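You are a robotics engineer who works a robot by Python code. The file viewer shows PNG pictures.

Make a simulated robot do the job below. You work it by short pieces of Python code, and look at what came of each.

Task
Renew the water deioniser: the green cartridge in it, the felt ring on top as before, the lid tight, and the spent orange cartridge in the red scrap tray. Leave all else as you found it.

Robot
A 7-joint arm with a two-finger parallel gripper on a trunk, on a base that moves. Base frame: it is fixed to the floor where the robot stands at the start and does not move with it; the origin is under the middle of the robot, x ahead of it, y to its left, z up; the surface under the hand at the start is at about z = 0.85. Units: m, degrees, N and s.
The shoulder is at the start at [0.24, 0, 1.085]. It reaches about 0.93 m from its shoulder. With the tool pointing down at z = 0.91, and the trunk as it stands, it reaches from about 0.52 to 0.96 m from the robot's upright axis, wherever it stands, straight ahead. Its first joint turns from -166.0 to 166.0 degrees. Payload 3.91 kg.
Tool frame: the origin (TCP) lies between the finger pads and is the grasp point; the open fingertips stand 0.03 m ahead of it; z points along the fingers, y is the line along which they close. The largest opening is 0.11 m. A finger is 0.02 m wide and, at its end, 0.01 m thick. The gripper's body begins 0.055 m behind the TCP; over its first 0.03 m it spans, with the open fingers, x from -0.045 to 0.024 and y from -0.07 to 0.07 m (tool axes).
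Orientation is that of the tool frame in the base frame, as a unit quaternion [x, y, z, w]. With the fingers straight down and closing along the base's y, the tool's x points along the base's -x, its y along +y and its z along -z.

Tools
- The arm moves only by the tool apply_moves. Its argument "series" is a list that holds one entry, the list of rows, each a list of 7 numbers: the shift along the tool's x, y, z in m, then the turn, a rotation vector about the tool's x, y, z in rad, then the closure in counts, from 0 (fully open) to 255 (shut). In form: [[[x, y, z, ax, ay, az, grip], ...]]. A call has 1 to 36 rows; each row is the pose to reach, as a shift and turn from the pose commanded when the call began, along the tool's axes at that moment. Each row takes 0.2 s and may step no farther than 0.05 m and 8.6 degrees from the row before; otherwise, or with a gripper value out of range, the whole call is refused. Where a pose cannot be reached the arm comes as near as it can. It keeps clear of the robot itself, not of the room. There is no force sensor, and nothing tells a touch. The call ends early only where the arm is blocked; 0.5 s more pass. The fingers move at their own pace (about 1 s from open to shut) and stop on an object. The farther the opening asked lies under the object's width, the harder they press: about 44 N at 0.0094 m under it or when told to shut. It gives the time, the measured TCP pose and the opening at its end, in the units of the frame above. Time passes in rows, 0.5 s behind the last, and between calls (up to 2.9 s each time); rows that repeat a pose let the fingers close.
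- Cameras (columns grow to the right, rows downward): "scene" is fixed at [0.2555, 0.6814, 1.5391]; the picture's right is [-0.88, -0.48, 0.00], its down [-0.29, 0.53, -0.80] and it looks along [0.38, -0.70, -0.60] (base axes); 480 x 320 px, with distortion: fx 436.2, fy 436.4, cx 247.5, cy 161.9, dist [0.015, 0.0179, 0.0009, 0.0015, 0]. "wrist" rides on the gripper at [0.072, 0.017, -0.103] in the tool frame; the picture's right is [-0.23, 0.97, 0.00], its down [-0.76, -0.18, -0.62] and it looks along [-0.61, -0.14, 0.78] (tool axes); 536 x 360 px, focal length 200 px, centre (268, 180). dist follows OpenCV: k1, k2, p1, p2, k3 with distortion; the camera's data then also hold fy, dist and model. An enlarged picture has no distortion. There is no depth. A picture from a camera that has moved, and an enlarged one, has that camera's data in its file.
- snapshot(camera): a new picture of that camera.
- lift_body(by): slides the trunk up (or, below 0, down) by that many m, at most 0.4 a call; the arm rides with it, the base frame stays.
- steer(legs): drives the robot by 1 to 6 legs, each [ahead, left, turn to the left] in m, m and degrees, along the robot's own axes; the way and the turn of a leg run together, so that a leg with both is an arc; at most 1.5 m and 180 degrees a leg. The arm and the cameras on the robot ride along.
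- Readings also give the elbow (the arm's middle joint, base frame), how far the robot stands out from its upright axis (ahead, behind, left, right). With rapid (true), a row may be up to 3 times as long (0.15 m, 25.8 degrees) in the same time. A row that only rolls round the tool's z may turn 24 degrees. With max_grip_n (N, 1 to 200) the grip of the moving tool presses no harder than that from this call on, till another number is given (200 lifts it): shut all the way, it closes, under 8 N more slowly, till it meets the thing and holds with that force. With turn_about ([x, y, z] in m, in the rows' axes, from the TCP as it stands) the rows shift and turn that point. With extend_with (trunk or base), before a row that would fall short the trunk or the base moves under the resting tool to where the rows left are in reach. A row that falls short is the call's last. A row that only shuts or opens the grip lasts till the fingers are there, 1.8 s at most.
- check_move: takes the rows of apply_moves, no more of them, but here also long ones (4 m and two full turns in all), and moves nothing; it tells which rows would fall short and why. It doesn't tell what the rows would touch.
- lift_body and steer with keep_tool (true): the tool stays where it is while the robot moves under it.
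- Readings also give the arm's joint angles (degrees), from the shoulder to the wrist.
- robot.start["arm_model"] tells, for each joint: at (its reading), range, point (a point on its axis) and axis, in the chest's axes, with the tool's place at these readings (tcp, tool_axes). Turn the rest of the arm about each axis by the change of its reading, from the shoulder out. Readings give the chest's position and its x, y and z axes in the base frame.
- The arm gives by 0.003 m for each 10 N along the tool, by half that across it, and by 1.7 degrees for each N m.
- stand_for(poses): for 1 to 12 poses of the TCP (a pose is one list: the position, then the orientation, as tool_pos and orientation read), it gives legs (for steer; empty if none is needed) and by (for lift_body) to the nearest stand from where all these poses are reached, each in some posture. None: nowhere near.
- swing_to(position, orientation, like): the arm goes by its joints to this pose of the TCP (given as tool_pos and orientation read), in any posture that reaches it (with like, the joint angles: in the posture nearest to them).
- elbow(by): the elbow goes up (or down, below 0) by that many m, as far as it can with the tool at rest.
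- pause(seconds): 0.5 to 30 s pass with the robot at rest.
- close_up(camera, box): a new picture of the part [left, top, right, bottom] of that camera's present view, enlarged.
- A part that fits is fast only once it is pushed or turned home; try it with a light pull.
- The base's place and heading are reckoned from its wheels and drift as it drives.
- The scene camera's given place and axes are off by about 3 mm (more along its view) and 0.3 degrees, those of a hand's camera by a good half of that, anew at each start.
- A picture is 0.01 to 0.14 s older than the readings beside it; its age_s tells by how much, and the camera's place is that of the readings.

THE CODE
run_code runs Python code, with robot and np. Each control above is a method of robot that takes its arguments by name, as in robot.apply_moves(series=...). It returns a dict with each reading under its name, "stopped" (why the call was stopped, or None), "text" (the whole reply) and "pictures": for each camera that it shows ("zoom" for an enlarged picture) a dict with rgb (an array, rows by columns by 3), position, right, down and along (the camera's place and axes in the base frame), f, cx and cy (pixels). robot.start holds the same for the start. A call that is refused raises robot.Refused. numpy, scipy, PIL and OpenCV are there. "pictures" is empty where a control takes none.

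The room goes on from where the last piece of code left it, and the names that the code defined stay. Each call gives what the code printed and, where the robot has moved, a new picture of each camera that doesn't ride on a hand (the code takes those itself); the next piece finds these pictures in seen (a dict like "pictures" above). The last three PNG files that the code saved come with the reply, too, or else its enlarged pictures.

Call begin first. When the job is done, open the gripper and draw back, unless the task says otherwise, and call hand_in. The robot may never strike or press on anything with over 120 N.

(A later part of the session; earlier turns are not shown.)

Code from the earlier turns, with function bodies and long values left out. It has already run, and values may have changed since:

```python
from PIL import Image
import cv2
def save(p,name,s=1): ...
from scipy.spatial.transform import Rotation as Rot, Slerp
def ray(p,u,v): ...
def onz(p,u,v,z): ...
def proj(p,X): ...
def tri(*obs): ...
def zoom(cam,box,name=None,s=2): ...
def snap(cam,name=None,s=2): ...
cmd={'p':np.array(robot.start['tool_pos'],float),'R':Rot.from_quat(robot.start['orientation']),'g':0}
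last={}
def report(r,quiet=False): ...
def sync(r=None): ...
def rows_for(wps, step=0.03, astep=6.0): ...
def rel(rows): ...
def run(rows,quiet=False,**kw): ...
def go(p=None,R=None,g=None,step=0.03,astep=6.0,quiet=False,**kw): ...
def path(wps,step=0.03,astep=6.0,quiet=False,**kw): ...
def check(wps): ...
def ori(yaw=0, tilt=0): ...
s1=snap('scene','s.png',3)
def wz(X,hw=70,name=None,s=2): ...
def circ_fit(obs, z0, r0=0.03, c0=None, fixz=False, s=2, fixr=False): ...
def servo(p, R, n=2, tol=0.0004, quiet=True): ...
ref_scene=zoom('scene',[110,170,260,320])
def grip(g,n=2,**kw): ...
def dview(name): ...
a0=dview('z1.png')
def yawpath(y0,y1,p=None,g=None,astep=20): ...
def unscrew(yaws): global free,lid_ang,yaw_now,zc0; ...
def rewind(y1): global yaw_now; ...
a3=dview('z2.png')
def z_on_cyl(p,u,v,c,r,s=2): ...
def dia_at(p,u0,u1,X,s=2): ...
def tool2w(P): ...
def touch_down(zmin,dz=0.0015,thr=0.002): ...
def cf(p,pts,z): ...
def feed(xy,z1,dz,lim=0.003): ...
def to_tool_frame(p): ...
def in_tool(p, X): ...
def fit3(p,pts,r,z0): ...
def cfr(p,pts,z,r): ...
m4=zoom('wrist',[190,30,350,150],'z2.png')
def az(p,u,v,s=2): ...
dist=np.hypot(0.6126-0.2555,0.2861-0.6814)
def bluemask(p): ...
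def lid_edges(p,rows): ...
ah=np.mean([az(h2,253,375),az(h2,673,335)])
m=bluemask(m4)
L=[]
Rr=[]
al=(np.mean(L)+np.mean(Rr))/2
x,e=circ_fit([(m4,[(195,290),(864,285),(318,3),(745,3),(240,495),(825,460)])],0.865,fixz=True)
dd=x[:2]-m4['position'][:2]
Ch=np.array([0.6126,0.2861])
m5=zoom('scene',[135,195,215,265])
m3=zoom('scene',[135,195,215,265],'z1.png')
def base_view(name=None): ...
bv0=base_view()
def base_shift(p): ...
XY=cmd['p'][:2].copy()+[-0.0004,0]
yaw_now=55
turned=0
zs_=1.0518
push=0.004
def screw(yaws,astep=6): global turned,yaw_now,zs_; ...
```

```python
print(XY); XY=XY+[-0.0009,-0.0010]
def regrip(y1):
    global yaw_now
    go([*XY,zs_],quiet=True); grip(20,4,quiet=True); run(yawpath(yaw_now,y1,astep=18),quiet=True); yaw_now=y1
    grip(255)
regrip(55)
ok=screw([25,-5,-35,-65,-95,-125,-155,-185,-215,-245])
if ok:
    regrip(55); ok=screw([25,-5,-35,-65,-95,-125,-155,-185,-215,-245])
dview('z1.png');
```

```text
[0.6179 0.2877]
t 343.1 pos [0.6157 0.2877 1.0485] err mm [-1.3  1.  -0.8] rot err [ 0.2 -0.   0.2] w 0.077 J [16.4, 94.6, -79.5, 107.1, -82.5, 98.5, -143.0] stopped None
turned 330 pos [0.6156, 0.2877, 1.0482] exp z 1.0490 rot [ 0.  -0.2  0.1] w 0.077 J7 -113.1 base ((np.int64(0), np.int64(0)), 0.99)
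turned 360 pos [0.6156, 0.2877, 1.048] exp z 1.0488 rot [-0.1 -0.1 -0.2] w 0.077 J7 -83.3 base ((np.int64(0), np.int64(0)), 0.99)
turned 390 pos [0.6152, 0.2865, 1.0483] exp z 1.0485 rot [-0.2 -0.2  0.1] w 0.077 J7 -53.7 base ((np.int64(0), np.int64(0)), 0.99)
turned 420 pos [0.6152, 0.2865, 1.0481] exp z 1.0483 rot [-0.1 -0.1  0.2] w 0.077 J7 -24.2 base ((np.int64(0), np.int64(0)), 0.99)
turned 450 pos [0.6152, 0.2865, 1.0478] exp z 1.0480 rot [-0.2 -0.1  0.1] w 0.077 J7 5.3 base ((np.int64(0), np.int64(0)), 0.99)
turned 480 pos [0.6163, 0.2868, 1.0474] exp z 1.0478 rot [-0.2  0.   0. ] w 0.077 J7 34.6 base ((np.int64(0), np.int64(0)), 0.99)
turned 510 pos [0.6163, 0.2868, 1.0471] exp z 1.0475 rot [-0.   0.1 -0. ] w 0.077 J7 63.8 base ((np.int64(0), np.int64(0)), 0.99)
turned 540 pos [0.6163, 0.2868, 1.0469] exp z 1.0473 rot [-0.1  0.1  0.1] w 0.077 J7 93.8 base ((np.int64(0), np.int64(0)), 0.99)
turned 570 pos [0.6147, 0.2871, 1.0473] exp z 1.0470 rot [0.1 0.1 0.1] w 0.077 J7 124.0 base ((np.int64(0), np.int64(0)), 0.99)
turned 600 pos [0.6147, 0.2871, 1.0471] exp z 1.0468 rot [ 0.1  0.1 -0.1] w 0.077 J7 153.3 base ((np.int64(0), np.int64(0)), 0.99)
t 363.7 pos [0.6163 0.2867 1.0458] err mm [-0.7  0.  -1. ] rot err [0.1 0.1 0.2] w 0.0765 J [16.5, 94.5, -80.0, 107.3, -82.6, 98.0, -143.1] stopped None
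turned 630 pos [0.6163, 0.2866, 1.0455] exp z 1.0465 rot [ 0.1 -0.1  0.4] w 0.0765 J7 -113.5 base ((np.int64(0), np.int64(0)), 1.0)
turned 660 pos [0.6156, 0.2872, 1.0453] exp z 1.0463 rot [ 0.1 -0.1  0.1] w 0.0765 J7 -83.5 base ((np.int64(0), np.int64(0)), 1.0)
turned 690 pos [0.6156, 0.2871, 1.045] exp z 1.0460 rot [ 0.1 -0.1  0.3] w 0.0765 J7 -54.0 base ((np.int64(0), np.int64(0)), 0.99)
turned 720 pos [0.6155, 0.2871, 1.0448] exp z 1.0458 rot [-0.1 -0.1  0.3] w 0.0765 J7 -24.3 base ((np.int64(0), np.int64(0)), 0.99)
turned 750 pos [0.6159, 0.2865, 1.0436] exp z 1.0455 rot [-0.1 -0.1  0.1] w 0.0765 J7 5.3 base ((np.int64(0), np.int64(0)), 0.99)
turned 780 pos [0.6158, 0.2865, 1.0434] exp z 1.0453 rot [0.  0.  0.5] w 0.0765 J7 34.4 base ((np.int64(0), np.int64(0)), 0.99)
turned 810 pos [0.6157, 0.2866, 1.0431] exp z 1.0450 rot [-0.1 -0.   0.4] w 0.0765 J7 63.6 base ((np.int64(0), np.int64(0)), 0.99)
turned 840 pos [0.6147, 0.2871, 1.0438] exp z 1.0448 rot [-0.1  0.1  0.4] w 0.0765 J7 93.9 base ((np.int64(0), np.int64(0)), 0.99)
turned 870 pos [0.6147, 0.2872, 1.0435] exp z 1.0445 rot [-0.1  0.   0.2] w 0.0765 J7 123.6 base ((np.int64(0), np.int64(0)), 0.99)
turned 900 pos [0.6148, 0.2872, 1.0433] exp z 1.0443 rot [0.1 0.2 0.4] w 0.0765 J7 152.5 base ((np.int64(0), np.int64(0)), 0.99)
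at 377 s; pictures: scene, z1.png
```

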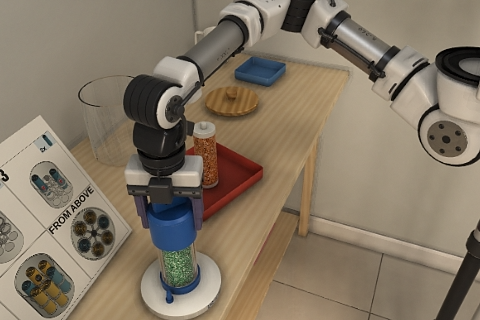

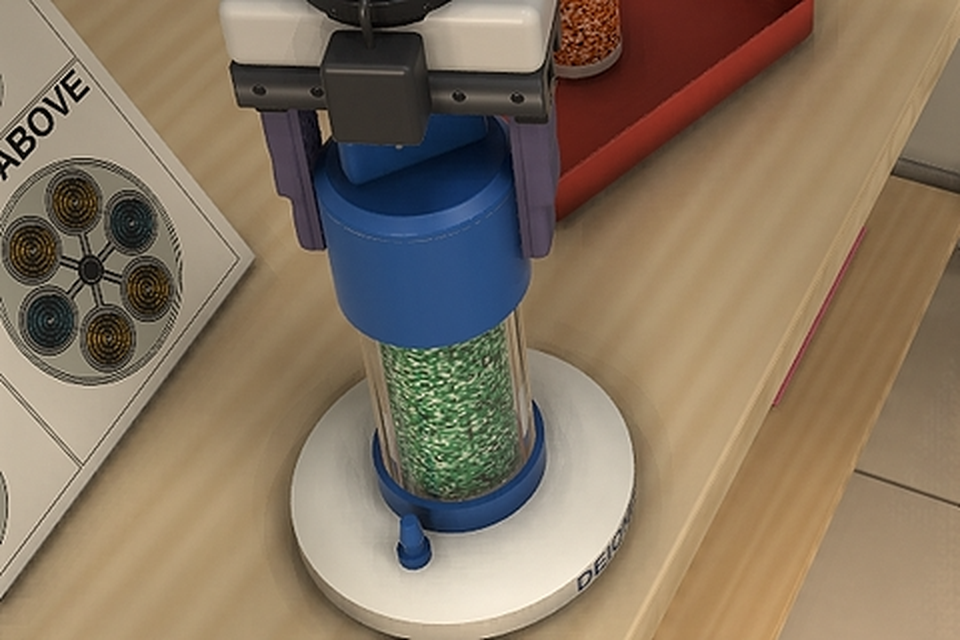

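```python
regrip(55)
push=0.007
wr0=zoom('wrist',[200,95,350,215],'z2.png')
ok=screw(list(range(40,-246,-15)),astep=5)
wr1=zoom('wrist',[200,95,350,215],'z3.png')
dview('z1.png');
```

```text
t 384.7 pos [0.6162 0.2871 1.0436] err mm [-0.8  0.4 -0.7] rot err [0.1 0.1 0.3] w 0.0773 J [16.2, 92.9, -79.1, 107.3, -83.9, 99.5, -143.0] stopped None
turned 915 pos [0.6161, 0.2872, 1.0434] exp z 1.0442 rot [0.1 0.1 0.1] w 0.0773 J7 -128.2 base ((np.int64(0), np.int64(0)), 0.99)
turned 930 pos [0.616, 0.2872, 1.0433] exp z 1.0440 rot [0.1 0.  0.1] w 0.0773 J7 -113.3 base ((np.int64(0), np.int64(0)), 0.99)
turned 945 pos [0.616, 0.2873, 1.0432] exp z 1.0439 rot [ 0.1  0.1 -0. ] w 0.0773 J7 -98.4 base ((np.int64(0), np.int64(0)), 0.99)
turned 960 pos [0.616, 0.2874, 1.043] exp z 1.0438 rot [0.  0.  0.3] w 0.0773 J7 -83.6 base ((np.int64(0), np.int64(0)), 0.99)
turned 975 pos [0.6146, 0.2873, 1.0431] exp z 1.0437 rot [ 0.1 -0.   0.1] w 0.0773 J7 -68.8 base ((np.int64(0), np.int64(0)), 0.99)
turned 990 pos [0.6147, 0.2874, 1.043] exp z 1.0435 rot [ 0.1 -0.   0.3] w 0.0773 J7 -54.1 base ((np.int64(0), np.int64(0)), 0.99)
turned 1005 pos [0.6147, 0.2875, 1.0429] exp z 1.0434 rot [ 0.1 -0.   0. ] w 0.0773 J7 -39.0 base ((np.int64(0), np.int64(0)), 0.99)
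turned 1020 pos [0.6148, 0.2875, 1.0427] exp z 1.0433 rot [ 0.1 -0.1  0.1] w 0.0773 J7 -24.2 base ((np.int64(0), np.int64(0)), 0.99)
turned 1035 pos [0.6149, 0.2875, 1.0426] exp z 1.0432 rot [ 0.1 -0.1 -0. ] w 0.0773 J7 -9.5 base ((np.int64(0), np.int64(0)), 0.99)
turned 1050 pos [0.6147, 0.288, 1.0427] exp z 1.0430 rot [ 0.1 -0.1  0.1] w 0.0773 J7 5.1 base ((np.int64(0), np.int64(0)), 0.99)
turned 1065 pos [0.6147, 0.288, 1.0426] exp z 1.0429 rot [-0.  -0.2  0.6] w 0.0773 J7 19.4 base ((np.int64(0), np.int64(0)), 0.99)
turned 1080 pos [0.6148, 0.288, 1.0424] exp z 1.0428 rot [ 0.1 -0.2  0.8] w 0.0773 J7 33.8 base ((np.int64(0), np.int64(0)), 0.99)
turned 1095 pos [0.6148, 0.2869, 1.0403] exp z 1.0427 rot [ 0.4 -0.4  2.7] w 0.0763 J7 46.9 base ((np.int64(-3), np.int64(-2)), 0.96)
at 397 s; pictures: scene, z2.png, z3.png, z1.png
```

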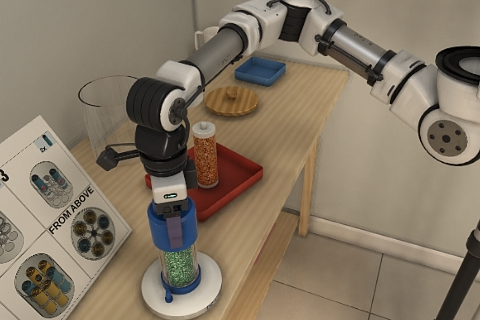

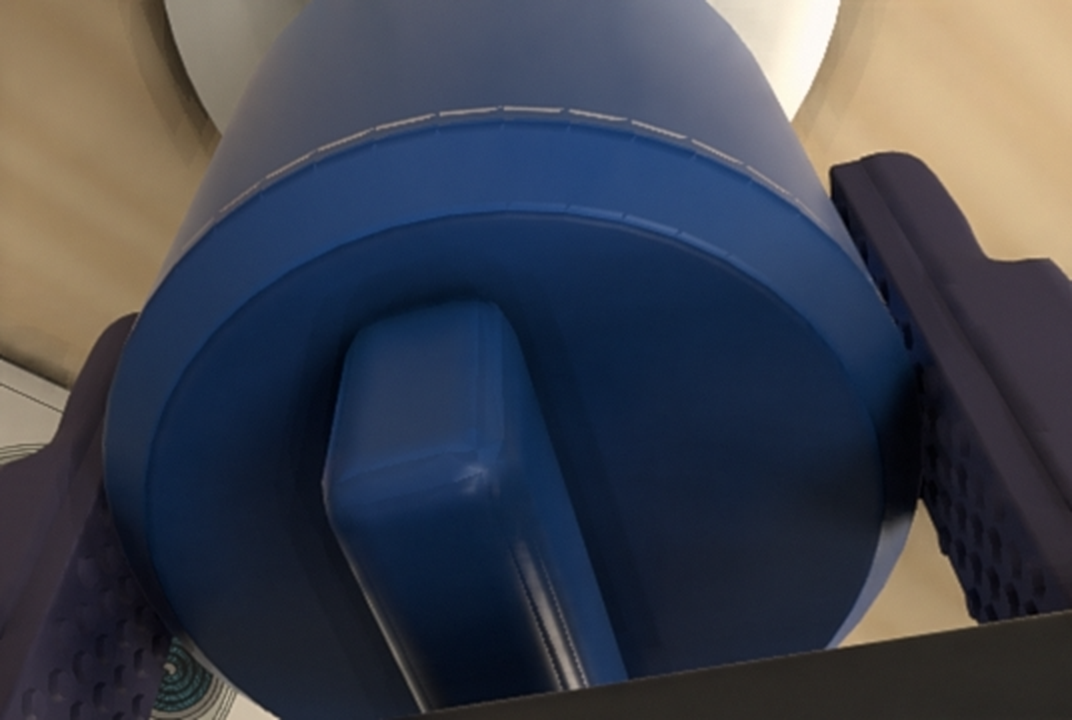

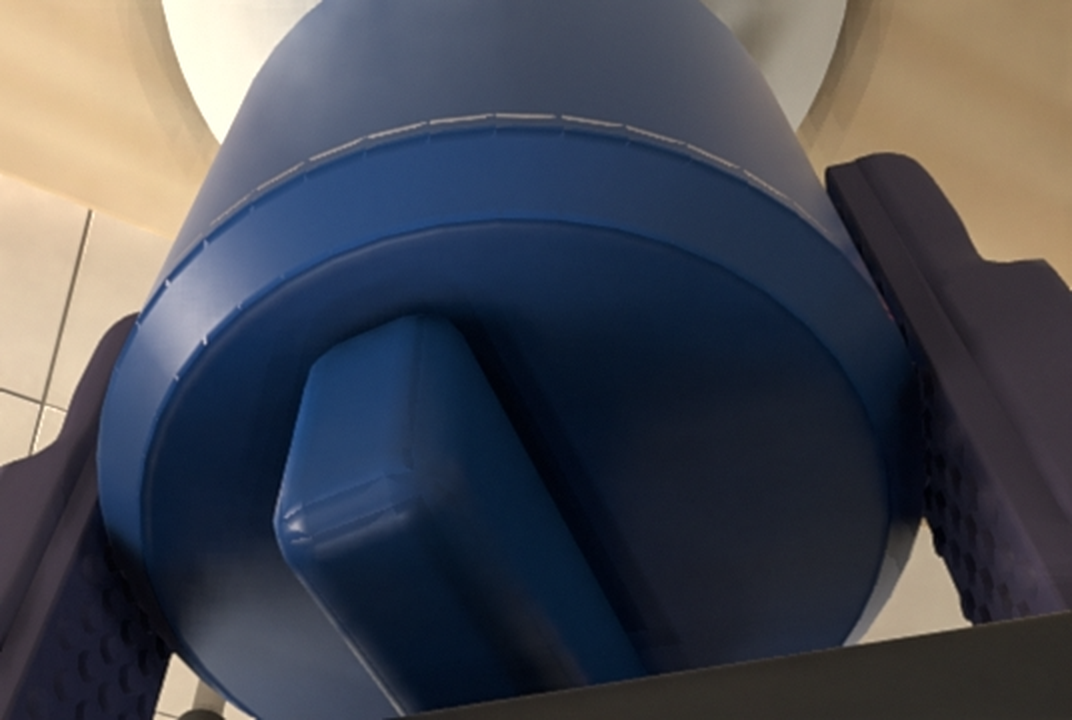

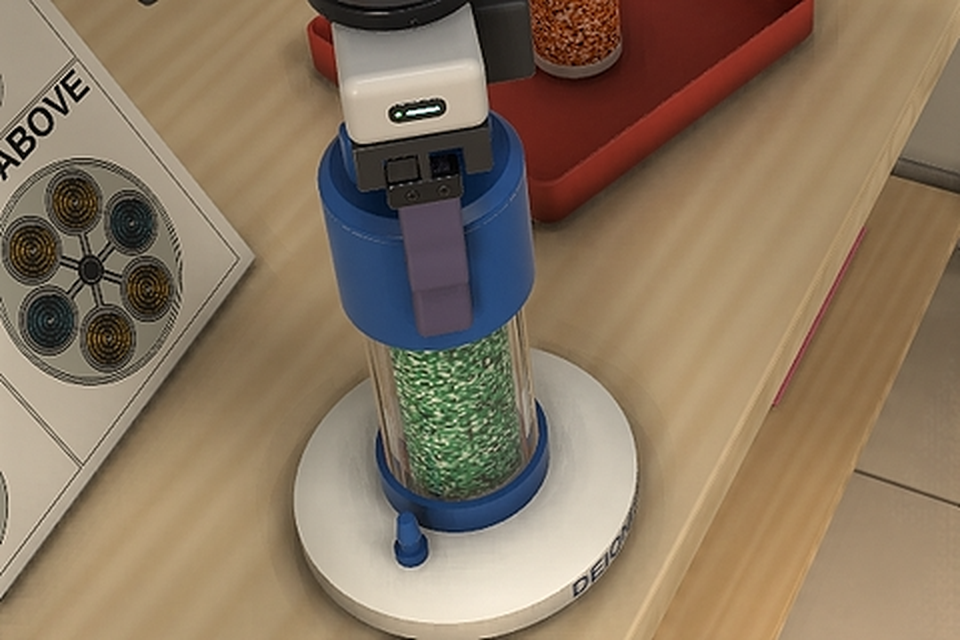

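```python
go([*XY,1.041],ori(yaw_now+2.5),quiet=True); grip(10,4)
go([*XY,1.15],step=0.02)
go(None,ori(-60),astep=15)
t1=wz([*XY,1.0],90,'z1.png')
t1s=zoom('scene',[110,170,260,320],'z2.png'); save(ref_scene,'z3.png',2)
```

```text
t 398.9 pos [0.6148 0.2877 1.0405] err mm [-2.2  1.  -0.5] rot err [0.1 0.1 0.3] w 0.1061 J [17.7, 107.8, -90.6, 107.6, -73.0, 84.1, 46.6] stopped None
t 400.5 pos [0.6166 0.2873 1.1493] err mm [-0.4  0.6 -0.7] rot err [0.1 0.1 0.3] w 0.1061 J [17.3, 112.0, -79.1, 100.7, -66.2, 95.8, 44.4] stopped None
t 402.2 pos [0.6168 0.2861 1.1491] err mm [-0.2 -0.6 -0.9] rot err [-0.1  0.1 -0. ] w 0.1061 J [15.8, 106.0, -74.2, 100.7, -70.8, 101.9, -30.5] stopped None
at 402 s; pictures: scene, z1.png, z2.png, z3.png
```

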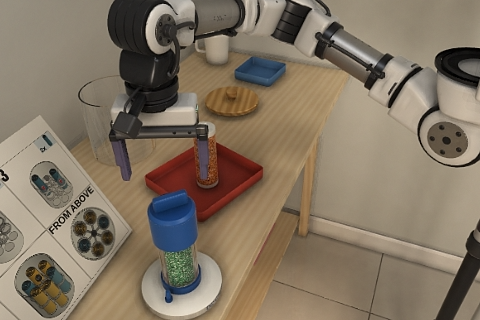

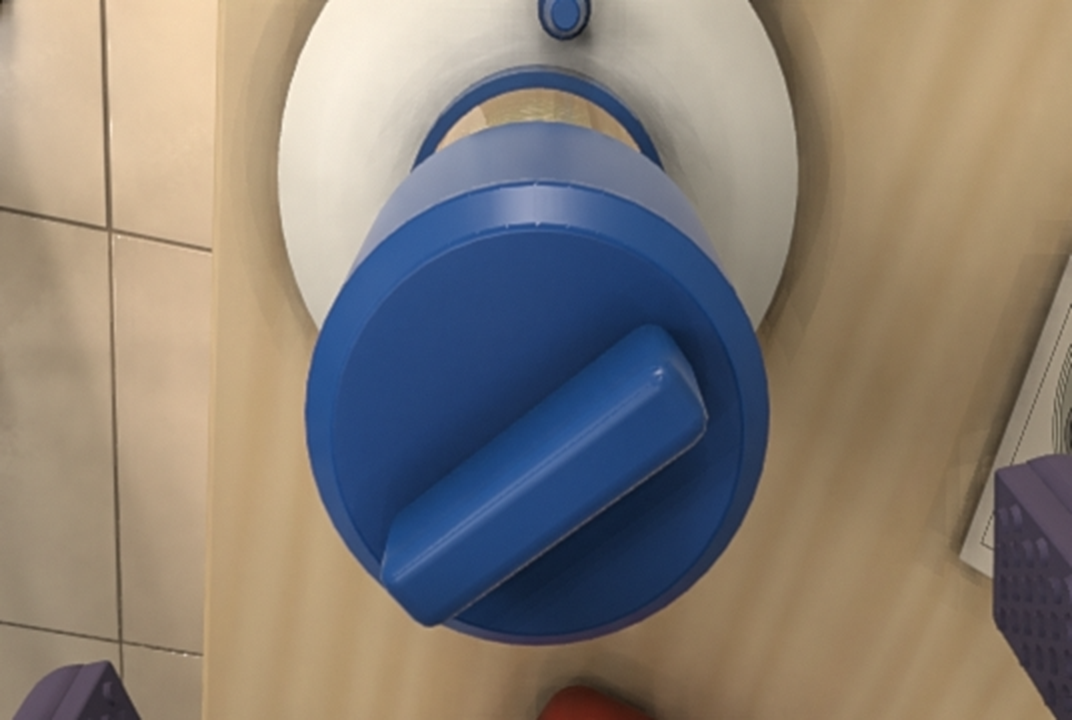

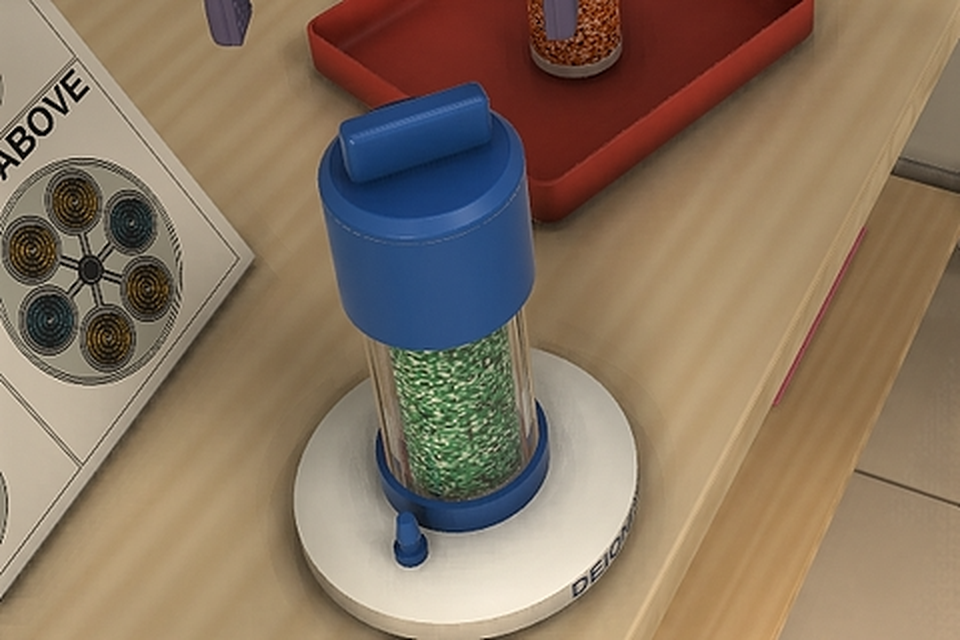

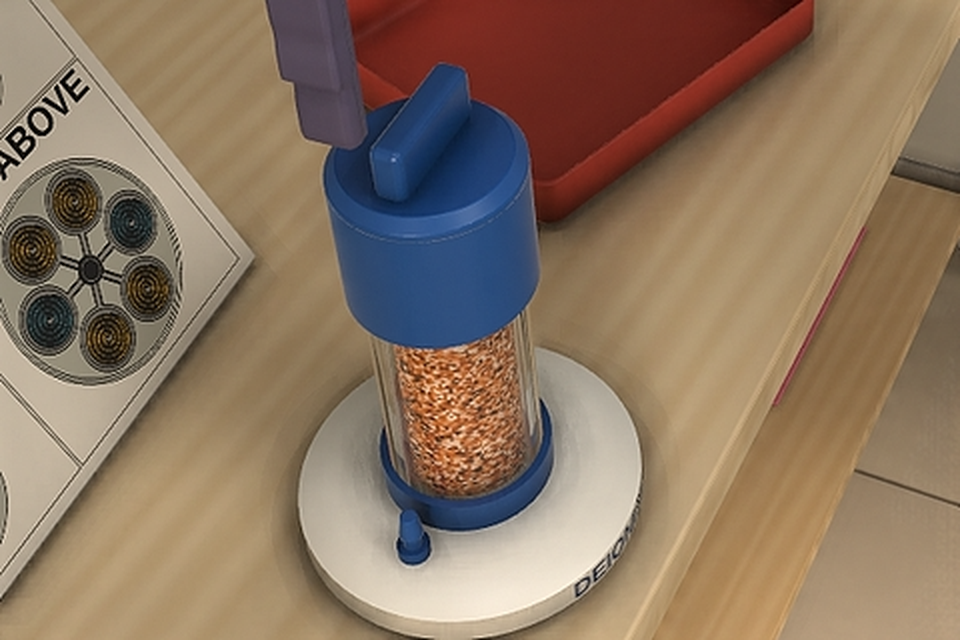

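```python
c2=cf(t1,[(331,425),(743,425),(535,226),(560,635)],1.0565); print(c2)
XY2=c2[0][:2]-Rot.from_euler('z',-12,degrees=True).apply([0.0012,0.0005,0])[:2]+[0.0008,0]; print(XY2)
go([*XY2,1.043],step=0.02); grip(255)
go([*XY2,1.036])
for y in (-63,-66,-70): go(None,ori(y),astep=2)
go([*XY2,1.042],ori(-67.5),quiet=True); grip(0,4)
go([*XY,1.15],step=0.02); go(None,ori(-60))
t2=wz([*XY,1.0],90,'z1.png')
t2s=zoom('scene',[110,170,260,320],'z2.png')
```

```text
(array([0.6166, 0.2882, 0.0345]), 0.09)
[0.6161 0.288 ]
t 403.8 pos [0.6148 0.2853 1.0426] err mm [-1.3 -2.7 -0.4] rot err [-0.1  0.1 -0. ] w 0.1061 J [17.1, 98.7, -83.4, 107.5, -79.6, 93.6, -28.4] stopped None
t 405.1 pos [0.6147 0.2855 1.0424] err mm [-1.4 -2.5 -0.6] rot err [-0.1  0.1 -0. ] w 0.0773 J [17.1, 98.7, -83.4, 107.4, -79.6, 93.6, -28.5] stopped None
t 405.6 pos [0.6147 0.2855 1.0423] err mm [-1.4 -2.5  6.3] rot err [-0.1  0.1 -0. ] w 0.0773 J [17.0, 98.6, -83.6, 107.3, -79.7, 93.6, -28.6] stopped None
t 406.4 pos [0.6146 0.2856 1.0423] err mm [-1.5 -2.4  6.3] rot err [0. 0. 3.] w 0.0775 J [17.0, 98.7, -83.5, 107.3, -79.6, 93.6, -28.4] stopped None
t 407.0 pos [0.6124 0.2884 1.0422] err mm [-3.7  0.4  6.2] rot err [-0.4 -0.2  2.8] w 0.0775 J [16.7, 99.1, -83.9, 107.4, -79.7, 93.4, -25.1] stopped None
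t 408.2 pos [0.6136 0.2885 1.041 ] err mm [-2.5  0.5  5. ] rot err [-0.1 -0.1  2.2] w 0.076 J [16.8, 99.2, -84.1, 107.4, -79.5, 93.0, -20.5] stopped None
t 410.1 pos [0.614  0.2865 1.0421] err mm [-2.1 -1.5  0.1] rot err [-0.2 -0.   0.3] w 0.1099 J [17.0, 99.2, -83.9, 107.6, -79.5, 93.0, -21.1] stopped None
t 411.8 pos [0.6151 0.2869 1.151 ] err mm [-1.9  0.2  1. ] rot err [-0.2 -0.   0.3] w 0.1099 J [15.9, 107.2, -74.8, 100.7, -70.1, 101.1, -23.4] stopped None
t 412.6 pos [0.6158 0.2872 1.1503] err mm [-1.2  0.5  0.3] rot err [-0.1 -0.1 -0. ] w 0.1099 J [15.9, 106.3, -74.3, 100.8, -70.7, 101.7, -30.4] stopped None
at 413 s; pictures: scene, z1.png, z2.png
```

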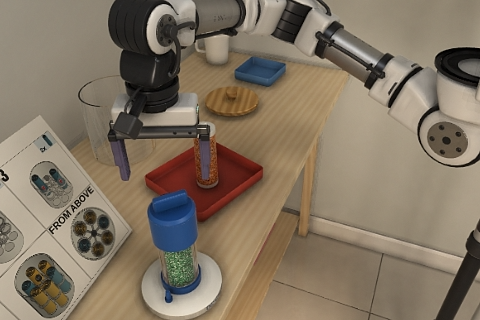

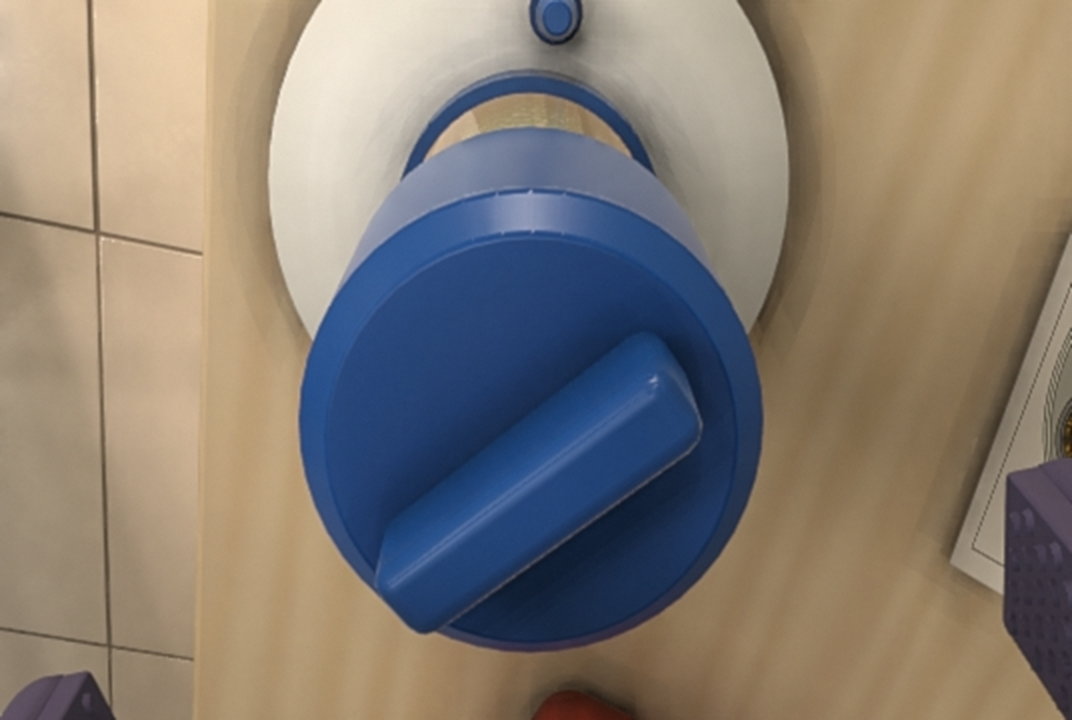

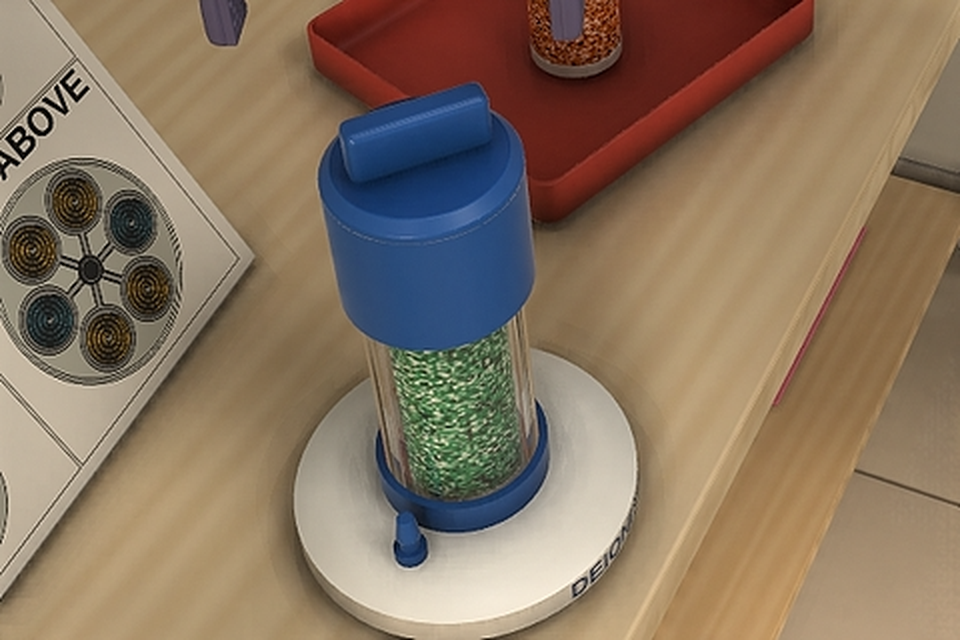

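```python
wps=[([0.58,0.22,1.20],ori(-40),0),([0.50,0.0,1.33],ori(0,25),0)]
r=check(wps)
if 'every row' in r['text']: path(wps,step=0.03)
sf=snap('scene','s.png',3); wf2=snap('wrist','w.png',2)
d=np.abs(np.asarray(sf['rgb']).astype(float)-np.asarray(s1['rgb']).astype(float)).max(2)
Image.fromarray(np.clip(d*3,0,255).astype(np.uint8)).resize((960,640)).save('z1.png')
```

```text
every row is in reach
t 415.8 pos [0.4996 0.0005 1.3298] err mm [-0.4  0.5 -0.2] rot err [0.2 0.2 0. ] w 0.1099 J [75.4, 114.2, -28.6, 124.7, -54.5, 108.2, -110.3] stopped None
at 416 s; pictures: scene, s.png, w.png, z1.png
```

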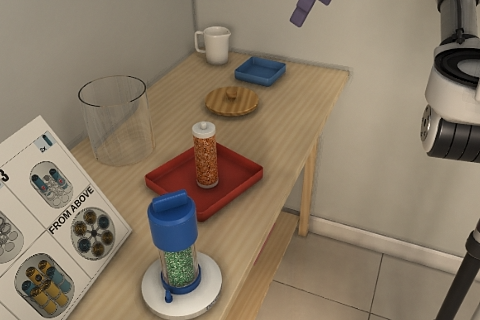

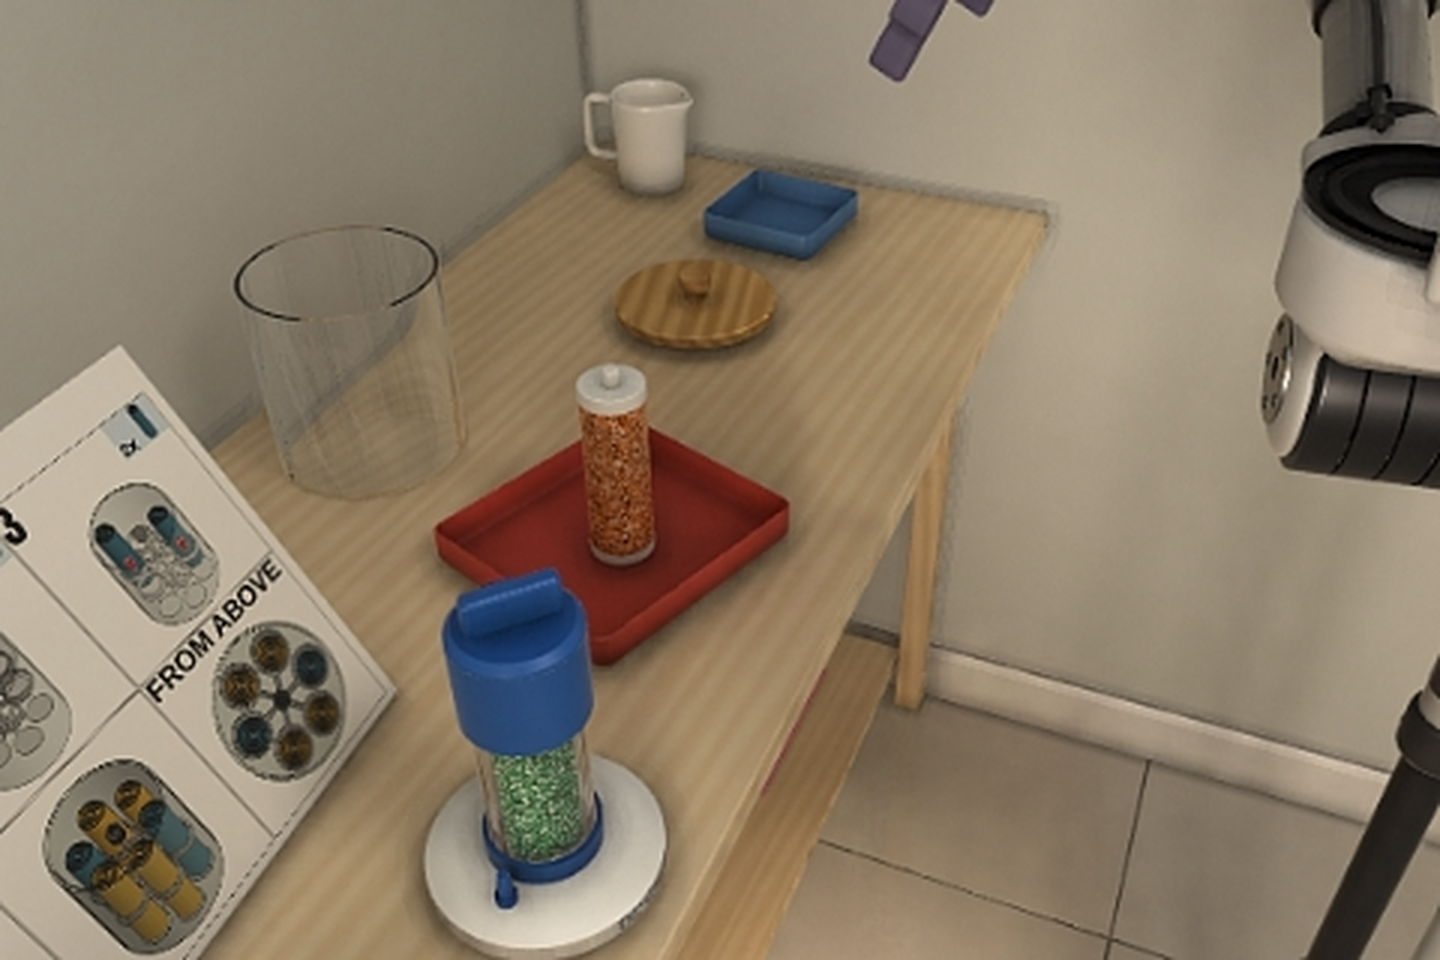

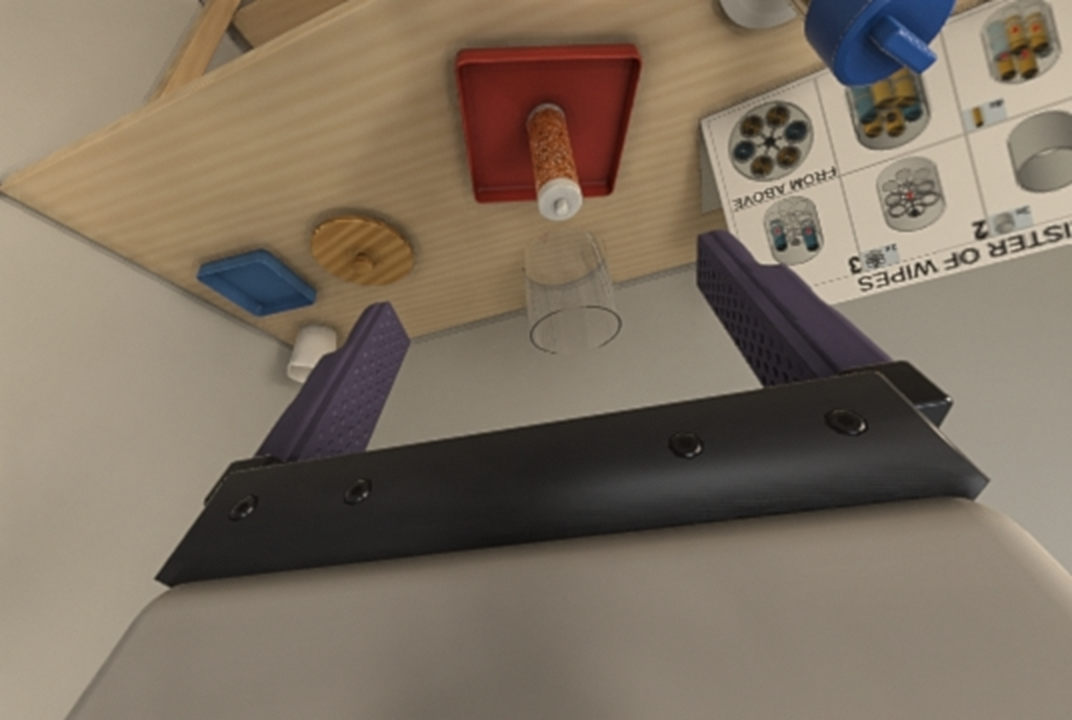

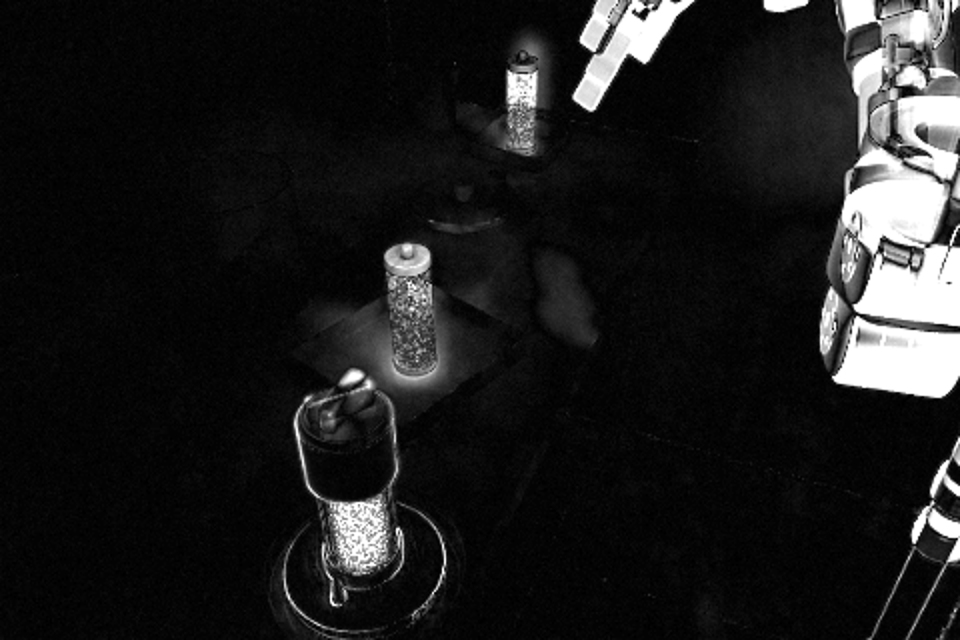

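Request:
hand_in()

```text
Handed in.
```

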